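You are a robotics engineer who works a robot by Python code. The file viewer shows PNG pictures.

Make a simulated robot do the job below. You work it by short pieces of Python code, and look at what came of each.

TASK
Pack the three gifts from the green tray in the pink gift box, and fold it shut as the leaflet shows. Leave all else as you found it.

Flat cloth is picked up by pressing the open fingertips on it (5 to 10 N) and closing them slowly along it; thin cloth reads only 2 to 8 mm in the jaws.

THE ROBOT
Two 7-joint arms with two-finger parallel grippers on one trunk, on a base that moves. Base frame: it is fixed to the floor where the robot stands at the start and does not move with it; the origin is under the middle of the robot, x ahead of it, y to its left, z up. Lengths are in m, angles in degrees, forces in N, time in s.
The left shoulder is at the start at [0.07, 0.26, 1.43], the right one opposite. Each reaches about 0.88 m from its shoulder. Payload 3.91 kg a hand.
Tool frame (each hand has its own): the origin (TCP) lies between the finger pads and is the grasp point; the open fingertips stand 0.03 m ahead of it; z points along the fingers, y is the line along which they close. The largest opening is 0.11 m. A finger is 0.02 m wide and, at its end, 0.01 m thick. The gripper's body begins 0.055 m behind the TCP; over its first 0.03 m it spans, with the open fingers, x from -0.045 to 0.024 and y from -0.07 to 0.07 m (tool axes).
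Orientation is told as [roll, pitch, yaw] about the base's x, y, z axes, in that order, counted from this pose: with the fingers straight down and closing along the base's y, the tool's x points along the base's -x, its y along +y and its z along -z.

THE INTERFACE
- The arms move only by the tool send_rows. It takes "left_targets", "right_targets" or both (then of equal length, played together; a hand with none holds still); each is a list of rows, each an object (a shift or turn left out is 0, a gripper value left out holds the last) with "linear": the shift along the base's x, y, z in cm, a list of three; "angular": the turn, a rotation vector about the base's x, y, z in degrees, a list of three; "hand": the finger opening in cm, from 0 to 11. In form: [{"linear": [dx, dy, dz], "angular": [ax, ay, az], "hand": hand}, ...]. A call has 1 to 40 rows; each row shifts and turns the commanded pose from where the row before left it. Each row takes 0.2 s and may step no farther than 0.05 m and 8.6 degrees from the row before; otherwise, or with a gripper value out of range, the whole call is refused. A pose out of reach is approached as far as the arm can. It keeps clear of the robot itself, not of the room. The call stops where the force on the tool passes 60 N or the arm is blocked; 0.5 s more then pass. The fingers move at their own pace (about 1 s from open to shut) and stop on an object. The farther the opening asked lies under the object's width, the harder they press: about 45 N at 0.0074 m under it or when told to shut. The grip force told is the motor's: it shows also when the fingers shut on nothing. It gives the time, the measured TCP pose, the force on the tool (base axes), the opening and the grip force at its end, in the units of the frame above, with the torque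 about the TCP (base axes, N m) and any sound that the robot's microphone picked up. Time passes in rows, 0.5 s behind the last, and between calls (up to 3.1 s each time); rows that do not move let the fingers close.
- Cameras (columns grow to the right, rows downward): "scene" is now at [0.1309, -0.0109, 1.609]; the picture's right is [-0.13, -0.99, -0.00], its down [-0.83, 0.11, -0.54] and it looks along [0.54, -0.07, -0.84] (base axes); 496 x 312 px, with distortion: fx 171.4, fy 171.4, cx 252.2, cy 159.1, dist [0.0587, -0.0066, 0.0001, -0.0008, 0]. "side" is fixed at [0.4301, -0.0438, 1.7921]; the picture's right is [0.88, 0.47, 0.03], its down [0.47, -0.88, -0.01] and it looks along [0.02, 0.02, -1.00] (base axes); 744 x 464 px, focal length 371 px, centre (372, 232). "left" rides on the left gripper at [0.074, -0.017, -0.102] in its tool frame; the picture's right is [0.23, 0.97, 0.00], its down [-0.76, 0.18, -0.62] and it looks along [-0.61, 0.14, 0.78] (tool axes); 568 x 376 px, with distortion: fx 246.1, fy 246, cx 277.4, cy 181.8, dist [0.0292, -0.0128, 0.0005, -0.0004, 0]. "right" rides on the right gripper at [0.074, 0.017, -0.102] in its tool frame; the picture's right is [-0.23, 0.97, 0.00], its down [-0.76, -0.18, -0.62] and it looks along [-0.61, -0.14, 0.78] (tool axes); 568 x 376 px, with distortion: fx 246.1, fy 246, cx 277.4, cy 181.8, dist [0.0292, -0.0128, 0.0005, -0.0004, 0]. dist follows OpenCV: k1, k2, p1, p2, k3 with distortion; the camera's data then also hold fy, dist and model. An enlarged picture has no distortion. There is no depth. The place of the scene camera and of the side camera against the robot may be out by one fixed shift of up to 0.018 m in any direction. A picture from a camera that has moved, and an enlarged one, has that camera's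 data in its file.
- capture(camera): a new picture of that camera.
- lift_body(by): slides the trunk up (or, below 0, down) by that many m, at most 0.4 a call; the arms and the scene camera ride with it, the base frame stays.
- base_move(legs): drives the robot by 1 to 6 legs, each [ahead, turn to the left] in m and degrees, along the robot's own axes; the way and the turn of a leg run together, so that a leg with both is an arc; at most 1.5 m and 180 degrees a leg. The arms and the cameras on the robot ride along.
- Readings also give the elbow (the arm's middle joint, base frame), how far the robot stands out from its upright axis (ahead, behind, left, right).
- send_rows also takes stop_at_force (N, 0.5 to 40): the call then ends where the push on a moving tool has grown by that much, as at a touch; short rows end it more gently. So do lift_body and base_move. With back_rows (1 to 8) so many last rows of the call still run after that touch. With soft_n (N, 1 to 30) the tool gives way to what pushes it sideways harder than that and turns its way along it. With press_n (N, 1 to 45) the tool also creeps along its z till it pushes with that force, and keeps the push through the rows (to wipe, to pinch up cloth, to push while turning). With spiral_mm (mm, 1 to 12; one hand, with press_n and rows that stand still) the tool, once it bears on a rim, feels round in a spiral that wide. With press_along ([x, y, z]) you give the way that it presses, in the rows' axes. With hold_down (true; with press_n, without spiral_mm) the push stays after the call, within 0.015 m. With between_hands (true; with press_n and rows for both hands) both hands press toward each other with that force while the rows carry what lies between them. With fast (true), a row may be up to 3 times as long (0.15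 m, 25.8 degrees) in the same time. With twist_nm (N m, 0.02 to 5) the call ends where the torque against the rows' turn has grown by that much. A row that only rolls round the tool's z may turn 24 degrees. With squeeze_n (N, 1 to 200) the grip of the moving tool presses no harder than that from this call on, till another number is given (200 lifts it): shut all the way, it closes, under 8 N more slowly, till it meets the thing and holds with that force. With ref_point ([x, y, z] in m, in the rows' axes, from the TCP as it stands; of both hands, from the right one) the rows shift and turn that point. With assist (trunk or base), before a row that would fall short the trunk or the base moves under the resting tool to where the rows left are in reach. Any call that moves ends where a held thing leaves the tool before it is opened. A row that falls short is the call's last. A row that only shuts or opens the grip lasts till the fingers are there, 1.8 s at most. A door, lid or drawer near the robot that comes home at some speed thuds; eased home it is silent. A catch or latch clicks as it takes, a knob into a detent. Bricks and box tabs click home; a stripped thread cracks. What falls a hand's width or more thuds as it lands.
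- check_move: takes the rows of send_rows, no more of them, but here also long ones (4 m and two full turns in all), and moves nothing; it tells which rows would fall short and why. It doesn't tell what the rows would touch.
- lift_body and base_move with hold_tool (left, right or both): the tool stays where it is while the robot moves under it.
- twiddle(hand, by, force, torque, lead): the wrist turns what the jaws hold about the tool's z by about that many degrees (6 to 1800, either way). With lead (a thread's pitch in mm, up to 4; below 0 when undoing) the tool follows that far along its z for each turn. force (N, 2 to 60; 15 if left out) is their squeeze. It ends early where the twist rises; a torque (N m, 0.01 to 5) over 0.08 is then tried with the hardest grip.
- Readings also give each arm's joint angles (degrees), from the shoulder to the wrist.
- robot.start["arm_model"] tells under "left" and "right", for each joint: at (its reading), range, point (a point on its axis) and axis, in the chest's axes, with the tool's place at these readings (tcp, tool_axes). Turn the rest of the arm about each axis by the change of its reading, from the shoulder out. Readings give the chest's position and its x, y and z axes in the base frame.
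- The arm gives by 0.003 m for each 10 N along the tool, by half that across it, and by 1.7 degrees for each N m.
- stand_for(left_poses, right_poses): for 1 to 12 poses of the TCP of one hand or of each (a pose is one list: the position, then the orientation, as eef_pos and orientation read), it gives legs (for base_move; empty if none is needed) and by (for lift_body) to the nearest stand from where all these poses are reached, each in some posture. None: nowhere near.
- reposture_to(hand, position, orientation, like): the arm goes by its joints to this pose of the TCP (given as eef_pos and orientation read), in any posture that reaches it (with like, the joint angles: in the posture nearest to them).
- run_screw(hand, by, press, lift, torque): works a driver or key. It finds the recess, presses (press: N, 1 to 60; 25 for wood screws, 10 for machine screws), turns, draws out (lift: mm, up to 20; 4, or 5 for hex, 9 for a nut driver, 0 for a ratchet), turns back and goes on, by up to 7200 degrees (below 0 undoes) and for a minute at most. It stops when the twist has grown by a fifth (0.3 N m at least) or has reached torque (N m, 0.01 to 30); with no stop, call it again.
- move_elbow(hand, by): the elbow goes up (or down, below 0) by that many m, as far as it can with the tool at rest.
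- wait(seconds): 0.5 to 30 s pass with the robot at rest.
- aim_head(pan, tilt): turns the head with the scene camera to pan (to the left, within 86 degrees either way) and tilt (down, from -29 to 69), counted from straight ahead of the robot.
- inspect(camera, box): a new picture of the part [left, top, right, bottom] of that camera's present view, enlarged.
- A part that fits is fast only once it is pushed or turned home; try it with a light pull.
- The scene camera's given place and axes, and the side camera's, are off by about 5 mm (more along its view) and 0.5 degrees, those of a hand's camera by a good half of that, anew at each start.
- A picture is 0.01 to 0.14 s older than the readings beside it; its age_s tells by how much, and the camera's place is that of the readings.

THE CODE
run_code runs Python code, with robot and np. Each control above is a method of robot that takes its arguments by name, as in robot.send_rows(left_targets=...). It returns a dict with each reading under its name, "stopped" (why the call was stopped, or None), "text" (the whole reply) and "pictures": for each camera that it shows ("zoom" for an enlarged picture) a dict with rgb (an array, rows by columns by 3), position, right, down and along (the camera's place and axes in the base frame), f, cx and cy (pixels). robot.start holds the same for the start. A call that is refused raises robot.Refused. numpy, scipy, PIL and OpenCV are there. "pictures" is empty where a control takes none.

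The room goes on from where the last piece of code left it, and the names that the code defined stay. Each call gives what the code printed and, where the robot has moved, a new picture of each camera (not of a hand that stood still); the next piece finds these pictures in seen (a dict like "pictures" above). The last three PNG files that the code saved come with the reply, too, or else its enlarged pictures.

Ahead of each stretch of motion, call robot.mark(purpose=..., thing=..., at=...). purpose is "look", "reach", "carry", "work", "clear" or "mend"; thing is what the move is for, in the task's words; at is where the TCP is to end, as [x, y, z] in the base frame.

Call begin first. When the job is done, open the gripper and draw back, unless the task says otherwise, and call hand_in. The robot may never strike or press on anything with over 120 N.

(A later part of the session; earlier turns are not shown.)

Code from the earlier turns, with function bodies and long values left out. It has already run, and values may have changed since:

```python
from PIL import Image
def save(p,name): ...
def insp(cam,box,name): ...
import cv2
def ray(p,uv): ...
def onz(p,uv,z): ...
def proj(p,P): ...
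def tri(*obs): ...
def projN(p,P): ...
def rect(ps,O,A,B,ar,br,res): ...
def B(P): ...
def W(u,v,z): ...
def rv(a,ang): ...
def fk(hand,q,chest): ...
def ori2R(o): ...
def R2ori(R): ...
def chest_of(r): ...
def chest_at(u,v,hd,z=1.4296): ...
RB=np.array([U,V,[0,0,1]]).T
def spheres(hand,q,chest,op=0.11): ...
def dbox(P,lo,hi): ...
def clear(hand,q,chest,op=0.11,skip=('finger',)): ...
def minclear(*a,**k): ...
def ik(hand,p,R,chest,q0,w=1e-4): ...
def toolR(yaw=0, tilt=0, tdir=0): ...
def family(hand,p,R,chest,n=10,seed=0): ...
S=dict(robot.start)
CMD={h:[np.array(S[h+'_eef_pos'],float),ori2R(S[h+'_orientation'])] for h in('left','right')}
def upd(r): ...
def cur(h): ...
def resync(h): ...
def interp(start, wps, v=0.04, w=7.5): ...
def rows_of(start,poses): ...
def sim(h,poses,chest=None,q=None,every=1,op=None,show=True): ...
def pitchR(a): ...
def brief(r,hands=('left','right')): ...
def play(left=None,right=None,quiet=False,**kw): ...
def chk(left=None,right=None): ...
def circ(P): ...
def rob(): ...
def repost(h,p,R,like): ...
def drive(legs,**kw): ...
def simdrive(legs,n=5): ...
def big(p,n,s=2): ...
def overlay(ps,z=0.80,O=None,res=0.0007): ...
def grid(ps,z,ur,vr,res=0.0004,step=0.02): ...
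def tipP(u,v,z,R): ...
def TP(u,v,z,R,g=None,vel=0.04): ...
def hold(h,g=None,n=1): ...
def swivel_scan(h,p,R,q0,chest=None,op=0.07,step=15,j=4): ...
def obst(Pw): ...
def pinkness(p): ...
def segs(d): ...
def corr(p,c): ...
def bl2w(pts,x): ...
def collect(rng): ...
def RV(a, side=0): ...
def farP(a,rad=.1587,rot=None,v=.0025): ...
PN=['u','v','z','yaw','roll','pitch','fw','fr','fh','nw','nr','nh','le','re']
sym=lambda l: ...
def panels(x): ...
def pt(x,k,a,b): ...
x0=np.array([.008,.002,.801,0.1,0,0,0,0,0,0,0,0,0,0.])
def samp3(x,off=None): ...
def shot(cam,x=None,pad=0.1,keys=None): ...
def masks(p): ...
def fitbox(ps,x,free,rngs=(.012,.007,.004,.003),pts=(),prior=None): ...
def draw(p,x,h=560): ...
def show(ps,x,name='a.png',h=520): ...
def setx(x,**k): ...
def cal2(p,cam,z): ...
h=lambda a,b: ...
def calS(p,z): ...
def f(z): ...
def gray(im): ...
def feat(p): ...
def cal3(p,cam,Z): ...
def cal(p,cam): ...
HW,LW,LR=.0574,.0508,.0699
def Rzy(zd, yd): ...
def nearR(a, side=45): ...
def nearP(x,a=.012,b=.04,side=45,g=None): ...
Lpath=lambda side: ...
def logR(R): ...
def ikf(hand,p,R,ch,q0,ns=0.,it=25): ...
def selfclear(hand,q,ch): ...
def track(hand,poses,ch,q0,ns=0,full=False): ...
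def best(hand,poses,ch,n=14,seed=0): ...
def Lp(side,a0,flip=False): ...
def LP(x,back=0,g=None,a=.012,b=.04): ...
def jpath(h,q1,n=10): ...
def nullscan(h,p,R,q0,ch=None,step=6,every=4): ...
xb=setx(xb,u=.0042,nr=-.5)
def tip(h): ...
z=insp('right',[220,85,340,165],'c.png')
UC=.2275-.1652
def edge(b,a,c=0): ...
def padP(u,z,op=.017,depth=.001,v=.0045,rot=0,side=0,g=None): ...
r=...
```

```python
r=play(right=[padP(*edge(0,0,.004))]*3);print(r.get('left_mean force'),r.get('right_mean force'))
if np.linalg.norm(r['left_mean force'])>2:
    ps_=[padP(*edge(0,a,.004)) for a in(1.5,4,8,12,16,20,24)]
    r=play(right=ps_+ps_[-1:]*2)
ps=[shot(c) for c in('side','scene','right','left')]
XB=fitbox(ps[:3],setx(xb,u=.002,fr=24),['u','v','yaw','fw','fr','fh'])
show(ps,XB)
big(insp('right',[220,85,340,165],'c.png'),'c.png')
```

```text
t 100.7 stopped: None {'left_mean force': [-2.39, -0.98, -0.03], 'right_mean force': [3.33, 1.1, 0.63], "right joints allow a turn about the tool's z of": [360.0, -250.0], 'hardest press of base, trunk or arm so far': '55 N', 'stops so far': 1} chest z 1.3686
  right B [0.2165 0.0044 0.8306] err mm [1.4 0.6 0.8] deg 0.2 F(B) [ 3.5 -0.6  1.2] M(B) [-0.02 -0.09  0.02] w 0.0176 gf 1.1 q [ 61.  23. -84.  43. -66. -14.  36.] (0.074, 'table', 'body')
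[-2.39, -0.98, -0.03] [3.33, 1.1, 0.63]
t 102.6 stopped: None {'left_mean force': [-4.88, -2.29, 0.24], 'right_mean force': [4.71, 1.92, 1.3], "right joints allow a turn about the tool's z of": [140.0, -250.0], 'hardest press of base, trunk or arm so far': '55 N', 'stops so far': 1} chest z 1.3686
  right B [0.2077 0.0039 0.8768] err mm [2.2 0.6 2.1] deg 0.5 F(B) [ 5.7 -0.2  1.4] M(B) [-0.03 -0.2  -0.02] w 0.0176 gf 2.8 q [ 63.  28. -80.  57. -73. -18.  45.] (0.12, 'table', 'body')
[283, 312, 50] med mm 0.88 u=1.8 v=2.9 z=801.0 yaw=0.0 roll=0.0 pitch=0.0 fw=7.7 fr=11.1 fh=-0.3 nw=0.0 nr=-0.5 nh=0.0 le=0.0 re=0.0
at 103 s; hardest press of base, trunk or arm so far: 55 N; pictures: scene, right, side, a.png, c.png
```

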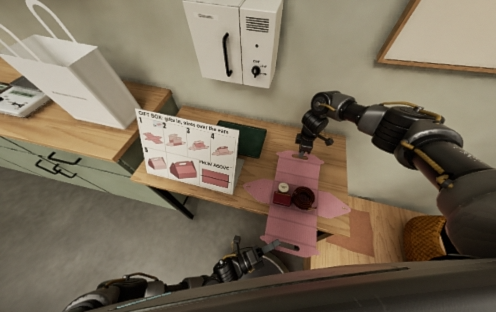

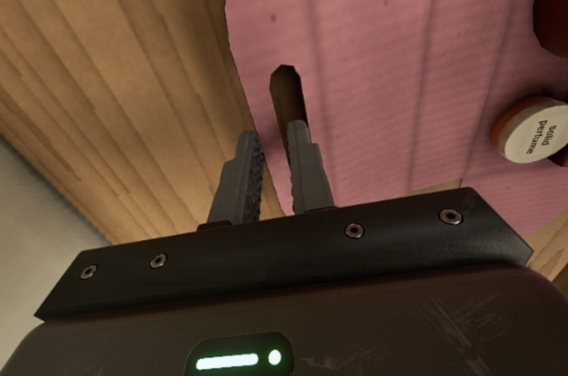

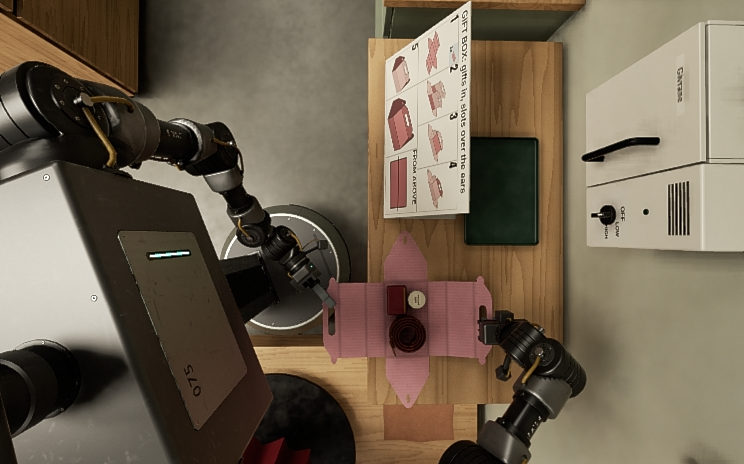

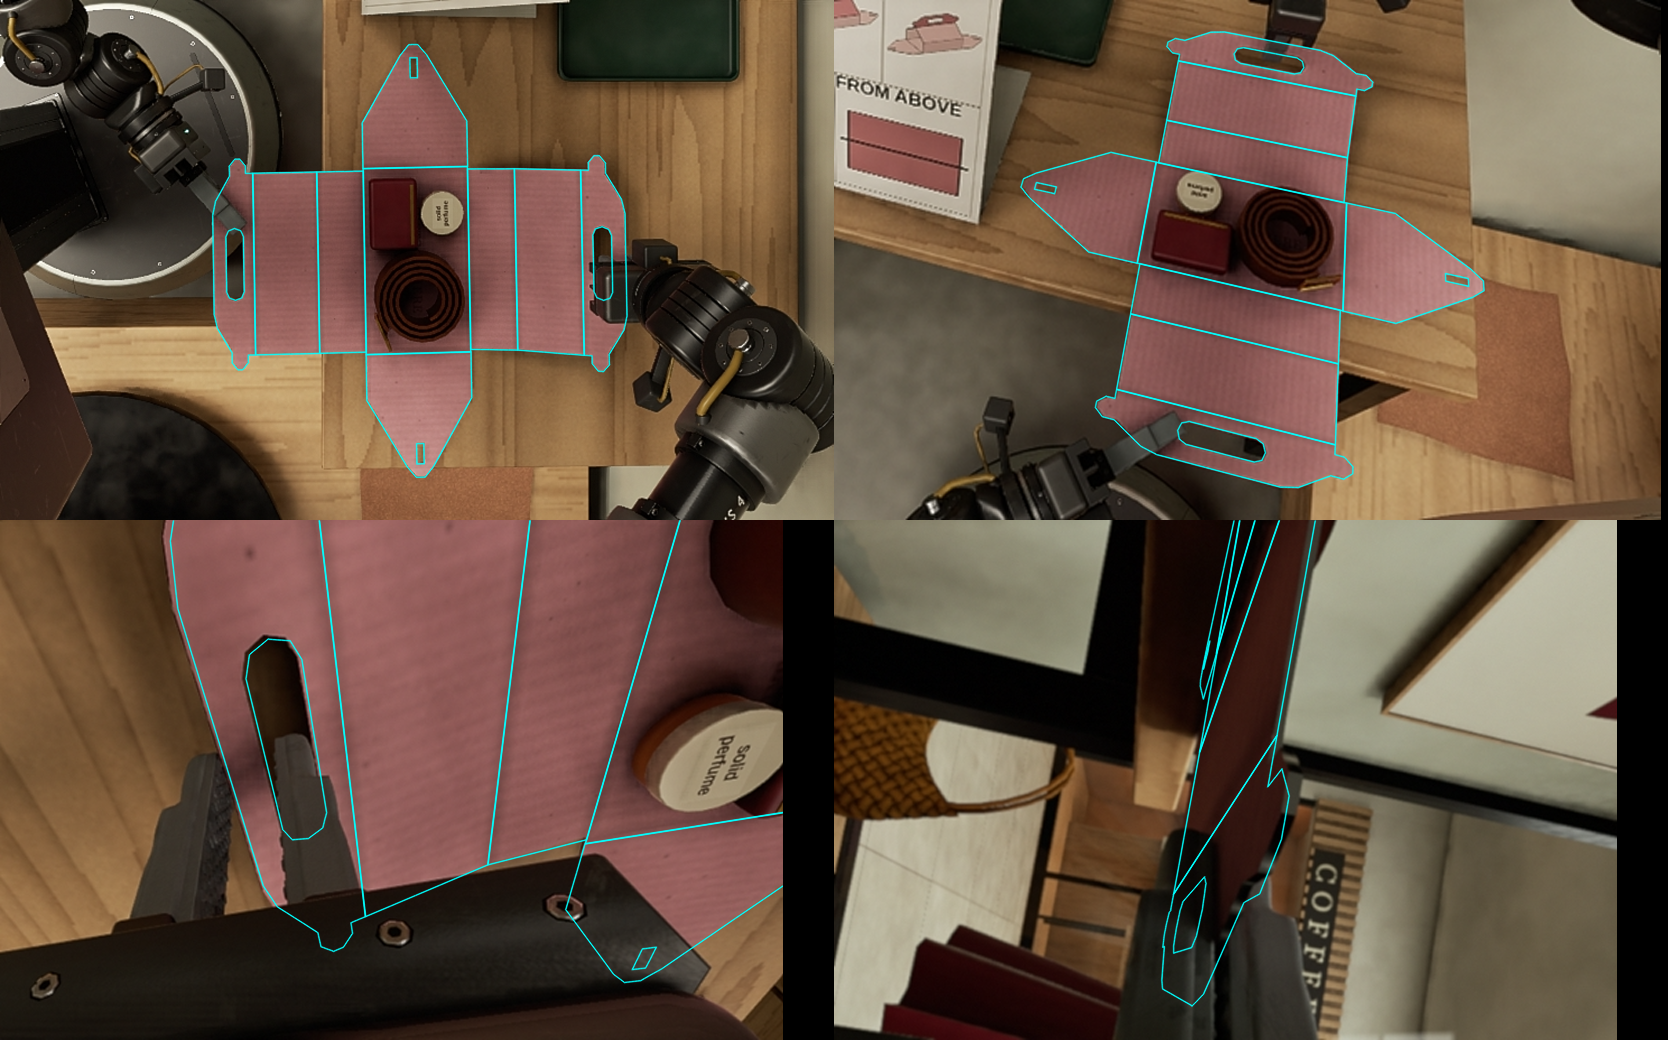

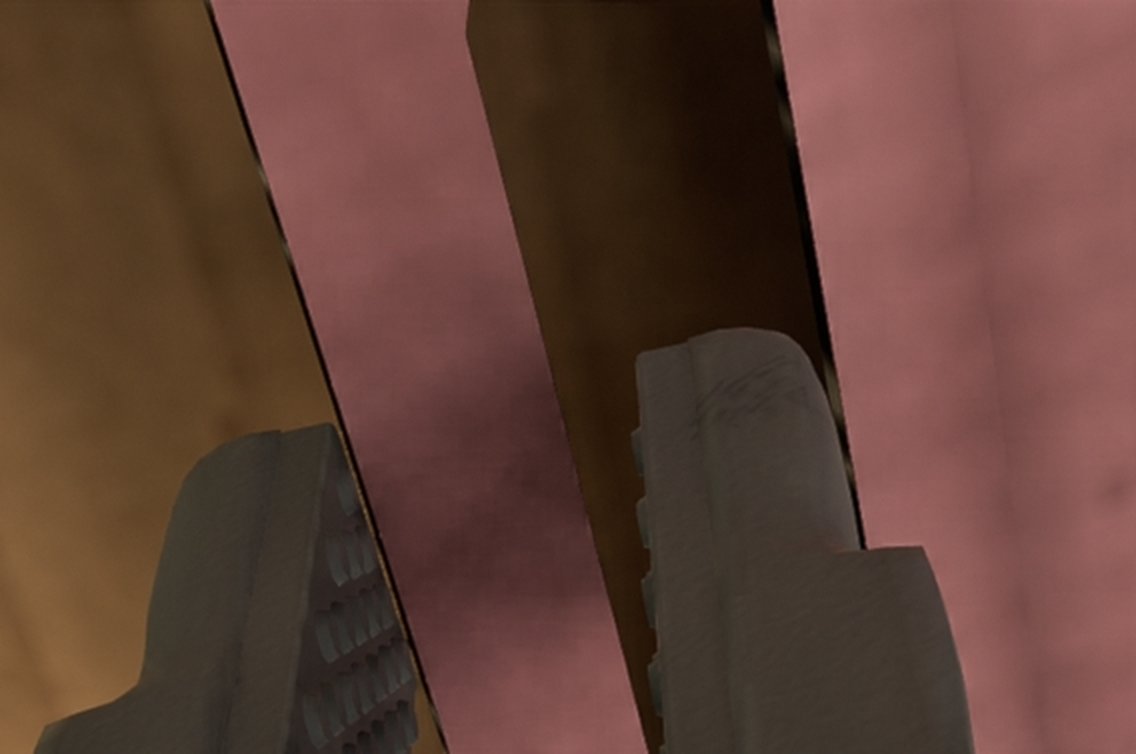

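```python
ps_=[padP(*edge(b,a,c)) for b,a,c in[(1,27,.004),(4,29,.0038),(9,30,.0036),(15,30,.0034),(21,30,.0032),(27,30,.003),(33,30,.003),(39,30,.003),(45,30,.003)]]
sim('right',ps_,every=4)
if chk(right=ps_):
    r=play(right=ps_+ps_[-1:]*2)
def look(x,free,cams=('side','scene','right','left'),use=None,**k):
    global XB,PS
    PS=[shot(c,x) for c in cams];XB=fitbox([p for p,c in zip(PS,cams) if use is None or c in use],x,free,**k);show(PS,XB)
look(setx(XB,fw=45,fr=28,fh=8),['u','v','yaw','fw','fr','fh'],use=('side','scene','right'))
big(insp('right',[220,85,340,165],'c.png'),'c.png')
```

```text
0 [0.202 0.005 0.883] 0.0 [ 63.  29. -80.  59. -74. -18.  47.] (0.127, 'table', 'body')
4 [0.171 0.004 0.934] 0.0 [ 66.  34. -79.  77. -82. -19.  61.] (0.144, 'unit', 'j6')
8 [0.119 0.005 0.973] 0.0 [ 73.  38. -89.  97. -82. -14.  79.] (0.179, 'unit', 'body')
every row is in reach
t 105.0 stopped: None {'left_mean force': [-1.45, -0.52, 0.33], 'right_mean force': [0.42, 0.43, 0.14], "right joints allow a turn about the tool's z of": [90.0, -260.0], 'hardest press of base, trunk or arm so far': '55 N', 'stops so far': 1} chest z 1.367
  right B [0.1198 0.0038 0.9732] err mm [ 1.4 -0.  -0.1] deg 0.2 F(B) [1.9 0.1 0. ] M(B) [ 0.03 -0.03  0.02] w 0.0171 gf 0.4 q [  82.   38. -104.  100.  -72.  -10.   82.] (0.18, 'unit', 'body')
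[282, 304, 79] med mm 0.80 u=3.6 v=2.2 z=801.0 yaw=-0.0 roll=0.0 pitch=0.0 fw=37.3 fr=37.7 fh=7.6 nw=0.0 nr=-0.5 nh=0.0 le=0.0 re=0.0
at 105 s; hardest press of base, trunk or arm so far: 55 N; pictures: scene, right, side, a.png, c.png
```

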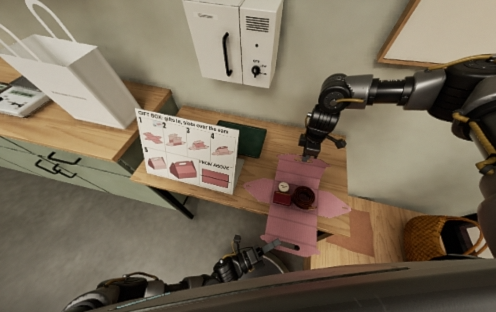

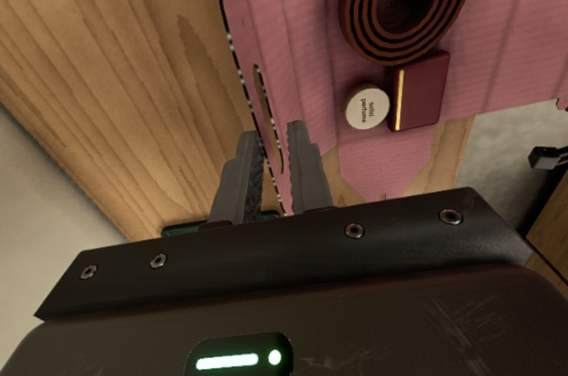

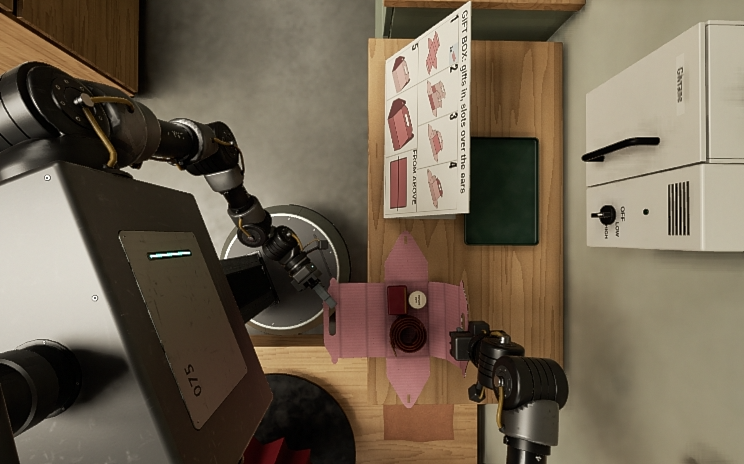

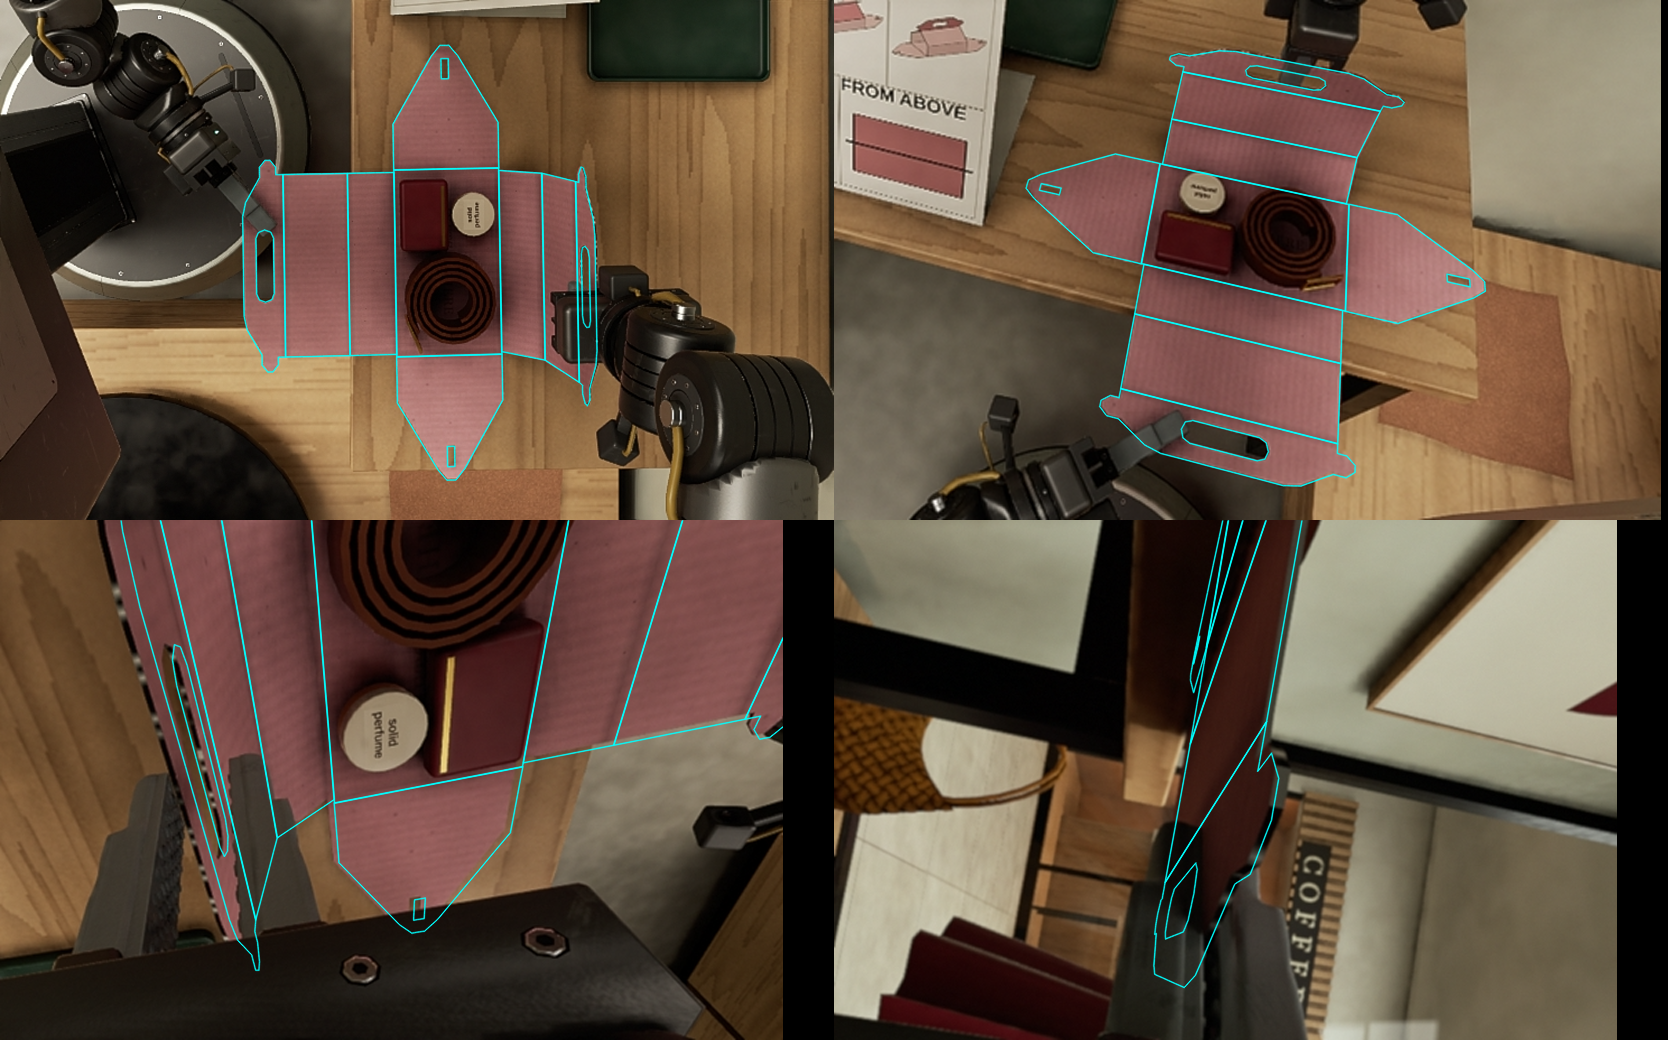

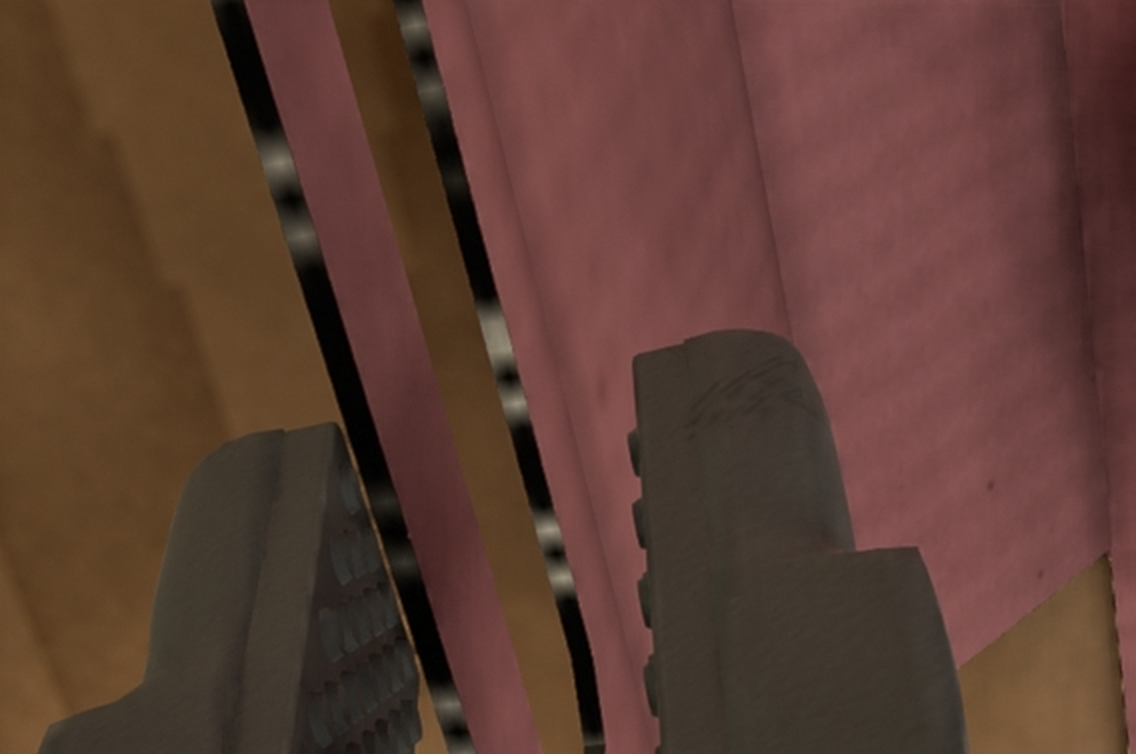

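```python
u0,z0=edge(45,30,.003)
ps_=[padP(u0-du,z0-dz) for du,dz in[(.001,.003),(.003,.007),(.006,.011),(.010,.014)]]
r=play(right=ps_+ps_[-1:]*2)
look(setx(XB,fw=40,fr=40,fh=8),['u','v','yaw','fw','fr','fh'],use=('side','scene','right'))
big(insp('right',[220,85,340,165],'c.png'),'c.png')
```

```text
t 106.2 stopped: None {'left_mean force': [-0.69, -0.42, 0.08], 'right_mean force': [0.82, 0.04, 0.53], "right joints allow a turn about the tool's z of": [90.0, -260.0], 'hardest press of base, trunk or arm so far': '55 N', 'stops so far': 1} chest z 1.367
  right B [0.1099 0.0048 0.9588] err mm [ 1.1  0.9 -0.5] deg 0.2 F(B) [ 0.7  0.2 -0.5] M(B) [0.   0.   0.02] w 0.0171 gf 0.8 q [  80.   37. -104.  100.  -71.  -11.   82.] (0.185, 'unit', 'j5')
[272, 295, 90] med mm 0.89 u=3.5 v=2.0 z=801.0 yaw=-0.0 roll=0.0 pitch=0.0 fw=39.7 fr=41.1 fh=2.5 nw=0.0 nr=-0.5 nh=0.0 le=0.0 re=0.0
at 106 s; hardest press of base, trunk or arm so far: 55 N; pictures: scene, right, side, a.png, c.png
```

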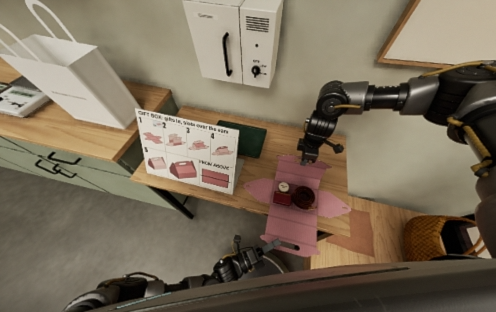

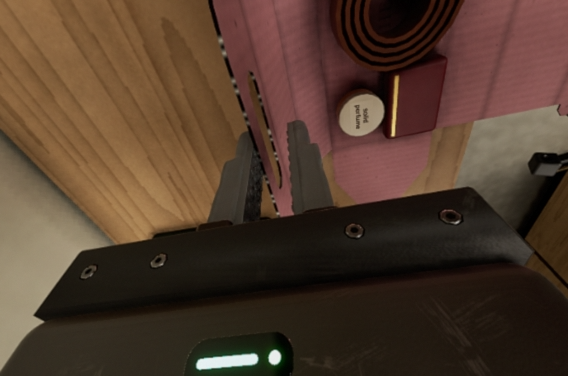

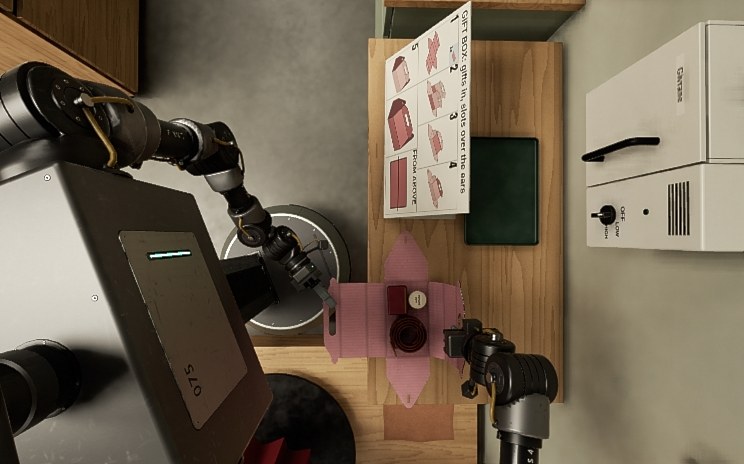

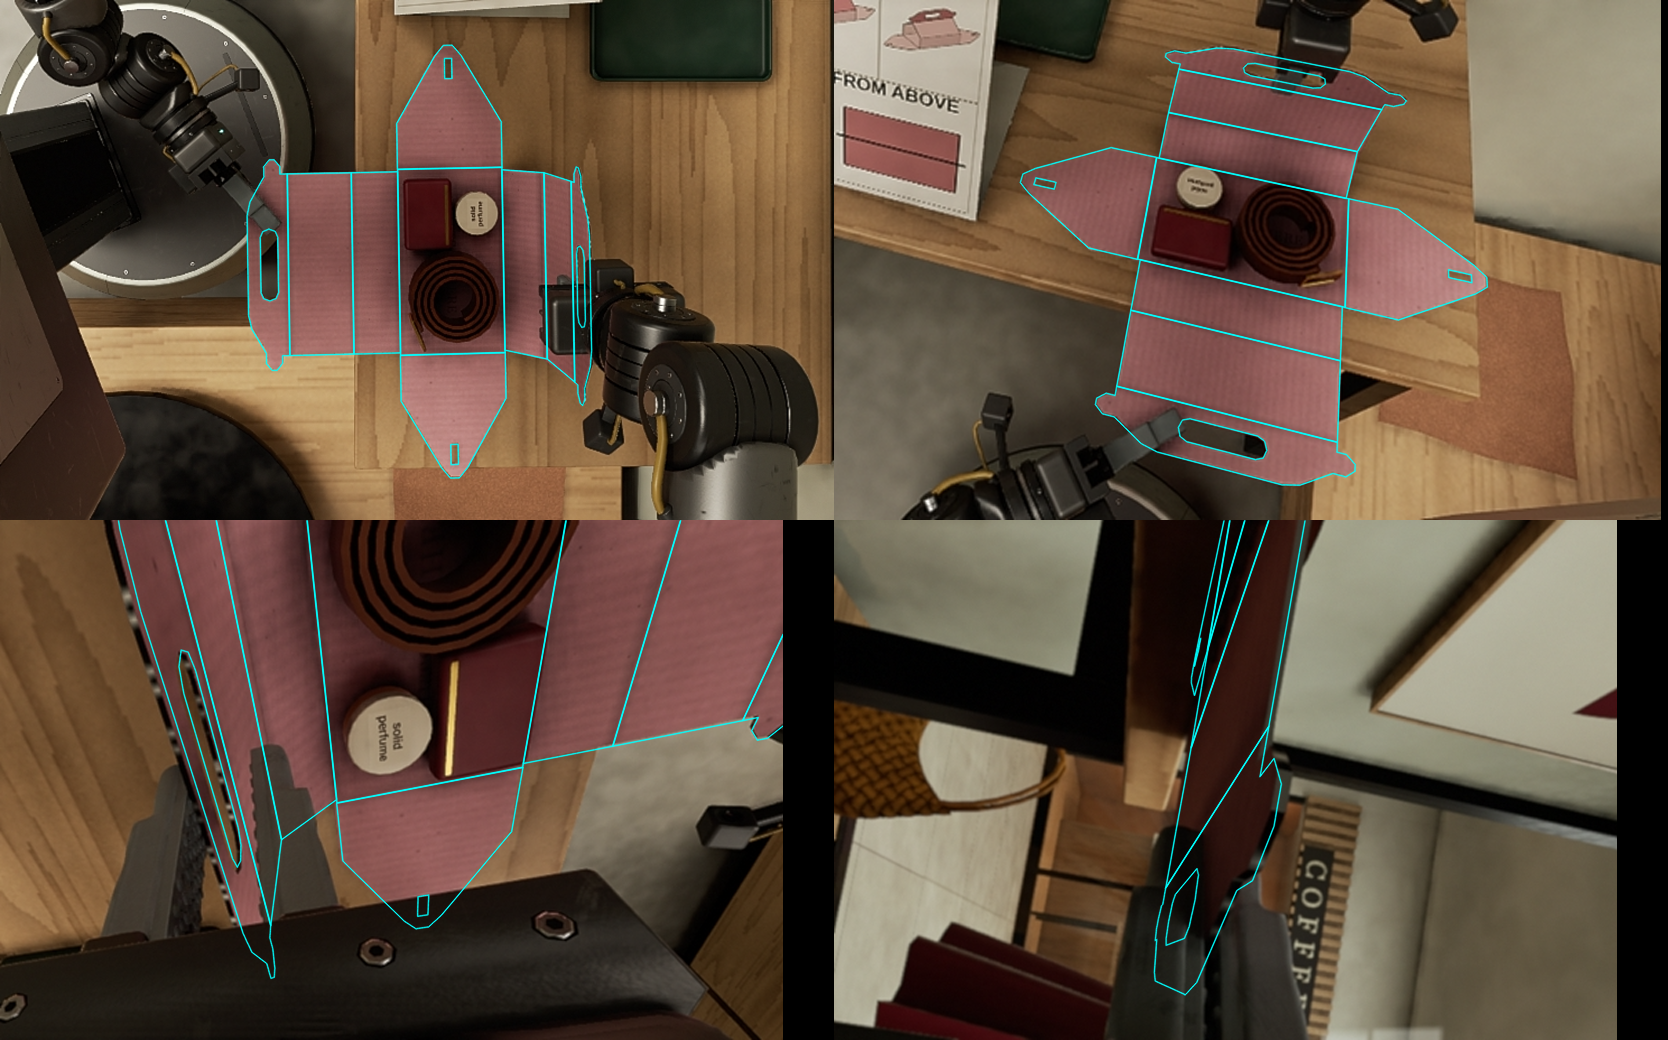

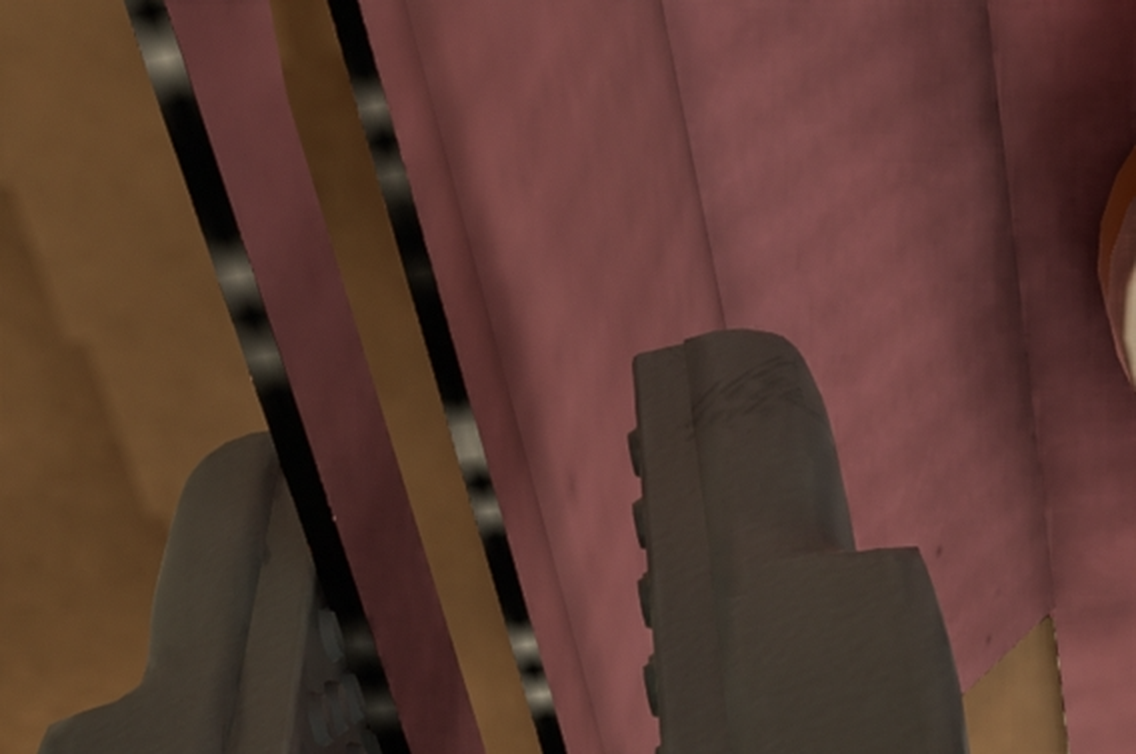

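```python
ps_=[padP(u0-du,z0-dz) for du,dz in[(.011,.019),(.012,.025),(.013,.030)]]
r=play(right=ps_,quiet=True)
r=play(right=hold('right',0),squeeze_n=35)
print(tip('right'),tip('left'))
look(setx(XB,fw=45,fr=42,fh=3),['u','v','yaw','fw','fr','fh'],use=('side','scene'),prior=lambda d:[(d['fw']+d['fr']+d['fh']-90)]*20)
def planeview(cam,n='c.png',xr=(-.06,.13),zr=(-.03,.08),y=0.):
    # picture of a hand camera laid on the plane between its pads; scale in mm from the fingertips
    p=robot.capture(camera=cam)['pictures'][cam];z=robot.inspect(camera=cam,box=[130,0,430,225])['pictures']['zoom'];P,R=cur(cam);res=.0002
    M=rect([z],P+.03*R[:,2]+y*R[:,1],R[:,0],-R[:,2],xr,zr,res);M=(255*(M/255.)**0.7).astype(np.uint8)
    for b in np.arange(zr[0],zr[1],.01):
        yy=int(round((zr[1]-b)/res));cv2.putText(M,'%d'%round(b*1000),(2,yy+4),0,.4,(255,255,0),1)
        for a in np.arange(xr[0],xr[1],.01):cv2.drawMarker(M,(int(round((a-xr[0])/res)),yy),(0,255,255),0,5,1)
    for a in np.arange(xr[0],xr[1],.02):cv2.putText(M,'%d'%round(a*1000),(int(round((a-xr[0])/res))-8,12),0,.4,(255,255,0),1)
    Image.fromarray(M).save(n)
planeview('right',y=.00075)
```

```text
t 107.9 stopped: None {'left_mean force': [-0.55, -0.65, 0.19], 'right_mean force': [1.21, 0.57, 2.12], "right joints allow a turn about the tool's z of": [90.0, -260.0], 'hardest press of base, trunk or arm so far': '55 N', 'stops so far': 1} chest z 1.3669
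  right B [0.1074 0.0028 0.9434] err mm [ 2.5 -0.6  0.1] deg 0.2 F(B) [ 1.2 -1.6  0.7] M(B) [ 0.04 -0.01 -0.01] w 0.0011 gf 45.3 q [  78.   37. -104.   99.  -70.  -13.   82.] (0.187, 'table', 'body')
[0.1075 0.0027 0.9134] [-0.1872  0.0425  0.8013]
[271, 296] med mm 0.48 u=3.6 v=2.4 z=801.0 yaw=0.0 roll=0.0 pitch=0.0 fw=32.9 fr=56.2 fh=1.0 nw=0.0 nr=-0.5 nh=0.0 le=0.0 re=0.0
at 108 s; hardest press of base, trunk or arm so far: 55 N; pictures: scene, right, side, a.png, c.png
```

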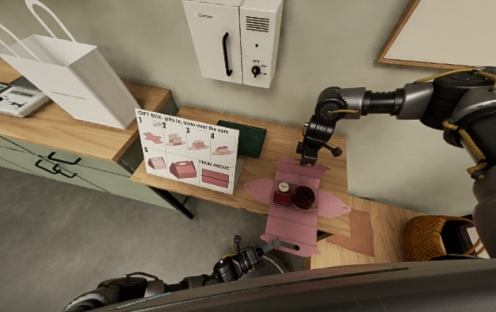

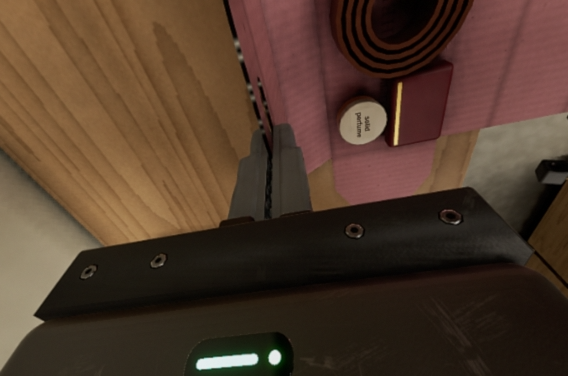

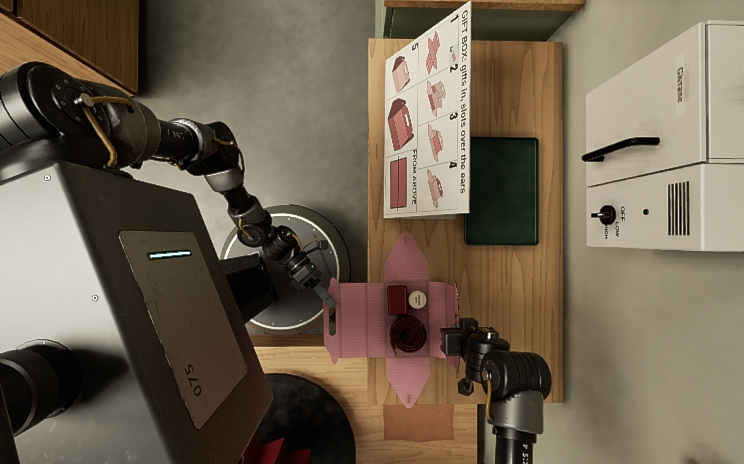

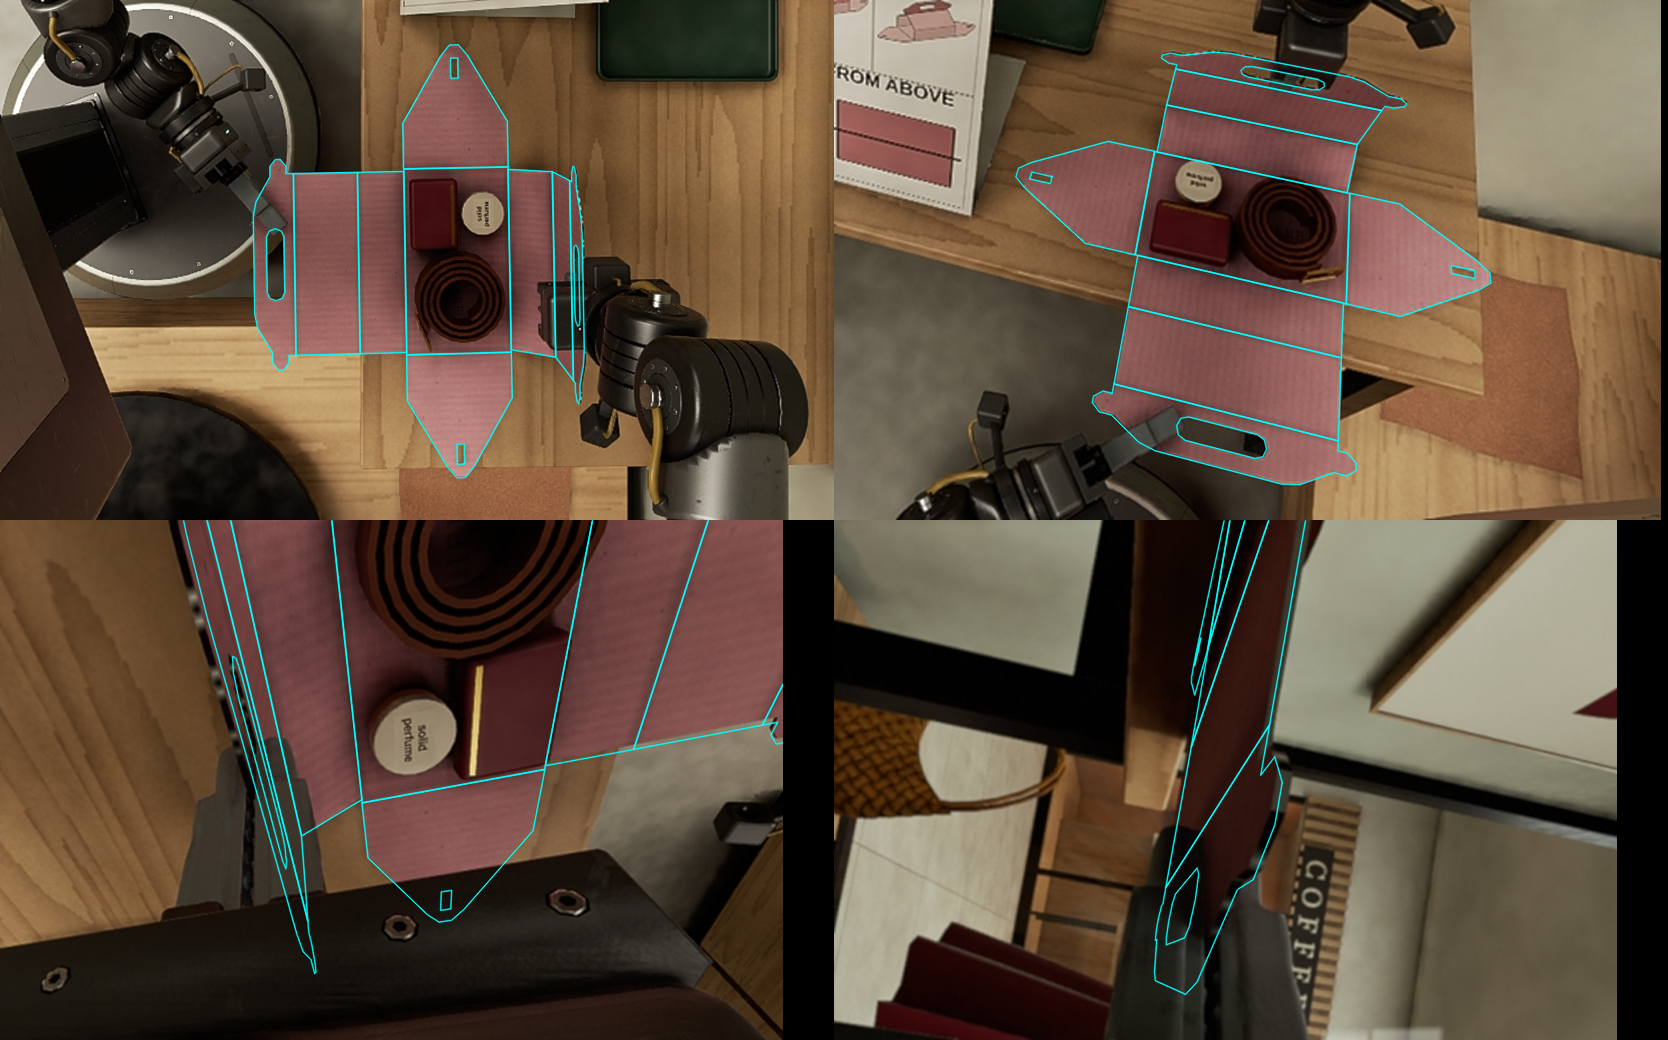

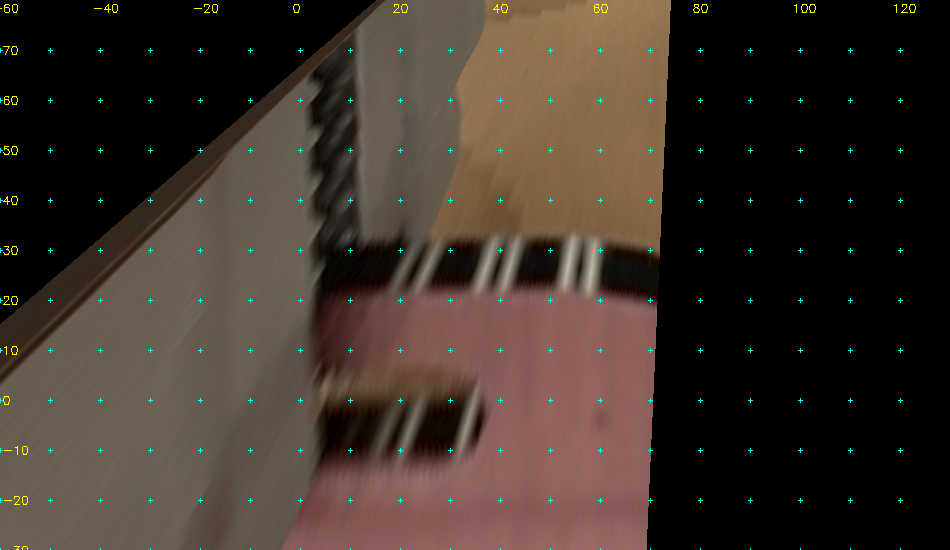

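```python
xb=setx(x0,u=.0038,v=.0023,yaw=0,z=.8008)
def RP(x,a=.016,g=None):
    d=dict(zip(PN,x));R=RV(d['fw']+d['fr']+d['fh']-90);return(pt(x,'fh',a,.001)-.03*R[:,2],R,g)
def keys(K,n):
    K=np.array(K,float);t=np.linspace(0,1,n+1)[1:];return np.array([np.interp(t,K[:,0],K[:,i]) for i in range(1,K.shape[1])]).T
n=20
pl=[LP(setx(xb,nw=a,nr=b,nh=c)) for a,b,c in keys([(0,0,-.5,0),(.1,2,5,0),(.3,12,18,0),(.55,36,25,0),(.8,58,30,-3),(1,66,42,-18)],n)]
pr=[RP(setx(xb,fw=a,fr=b,fh=90-a-b)) for a,b in keys([(0,33,56),(.4,58,46),(.8,84,46),(1,89,53)],n)]
print(B(RP(setx(xb,fw=33,fr=56,fh=1))[0]),B(CMD['right'][0]),B(LP(setx(xb,nr=-.5))[0]),B(CMD['left'][0]))
ch=chest_of(S)
def armarm(ql,qr,ol=.01,orr=.01):
    A=spheres('left',ql,ch,ol);Bq=spheres('right',qr,ch,orr);return min((round(float(np.linalg.norm(a[0]-b[0])-a[1]-b[1]),3),a[2],b[2]) for a in A for b in Bq)
tl=track('left',pl,ch,S['left_joint angles'],full=True);tr=track('right',pr,ch,S['right_joint angles'],full=True)
print({k:v for k,v in tl.items() if k!='Q'});print({k:v for k,v in tr.items() if k!='Q'});print(armarm(tl['Q'][-1],tr['Q'][-1]))
if chk(left=pl,right=pr):
    robot.mark(purpose='work',thing='both walls of the gift box',at=pr[-1][0].tolist())
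    r=play(left=pl[:10],right=pr[:10])
    look(setx(xb,fw=64,fr=46,fh=-20,nw=31,nr=23.6),['u','v','yaw','fw','fr','fh','nw','nr','nh'],use=('side','scene'),prior=lambda d:[(d['fw']+d['fr']+d['fh']-90)]*20+[(d['nw']+d['nr']+d['nh']-54.8)]*20)
```

```text
[0.105  0.0033 0.9444] [0.1056 0.0045 0.9433] [-0.2056  0.0653  0.7999] [-0.2053  0.065   0.8001]
{'margin': 27, 'step': 13, 'clear': (0.081, 'table', 'cam'), 'self': 0.073, 'q0': [10, 13, -101, 71, 32, 23, -64], 'q1': [51, 4, -82, 86, -50, -5, 41], 'err': np.float64(3.94317214474898e-05)}
{'margin': 11, 'step': 1, 'clear': (0.185, 'table', 'body'), 'self': 0.208, 'q0': [78, 37, -105, 100, -70, -13, 83], 'q1': [76, 36, -107, 118, -72, -22, 101], 'err': np.float64(6.311753587906443e-05)}
(0.036, 'body', 'body')
every row is in reach
t 110.5 stopped: None {"left joints allow a turn about the tool's z of": [190.0, -210.0], "right joints allow a turn about the tool's z of": [80.0, -270.0], 'hardest press of base, trunk or arm so far': '55 N', 'stops so far': 1} chest z 1.3684
  left B [-0.1568  0.065   0.9121] err mm [-1.1 -1.   2.3] deg 0.2 F(B) [-2.5 -0.1  1.7] M(B) [ 0.06  0.03 -0.01] w 0.0015 gf 44.8 q [ 30.  18. -92. 109. -11. -30.  -8.] (0.104, 'table', 'cam')
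  right B [0.0589 0.0028 0.9593] err mm [ 0.5 -0.3  1.2] deg 0.6 F(B) [ 2.4 -1.   1.1] M(B) [ 0.01 -0.21 -0.11] w 0.0009 gf 45.5 q [  81.   37. -109.  111.  -70.  -16.   93.] (0.201, 'table', 'body')
[225, 269] med mm 0.34 u=2.9 v=0.9 z=800.8 yaw=-0.2 roll=0.0 pitch=0.0 fw=64.7 fr=45.6 fh=-20.1 nw=27.8 nr=27.1 nh=-0.0 le=0.0 re=0.0
at 110 s; hardest press of base, trunk or arm so far: 55 N; pictures: scene, right, left, side, a.png
```

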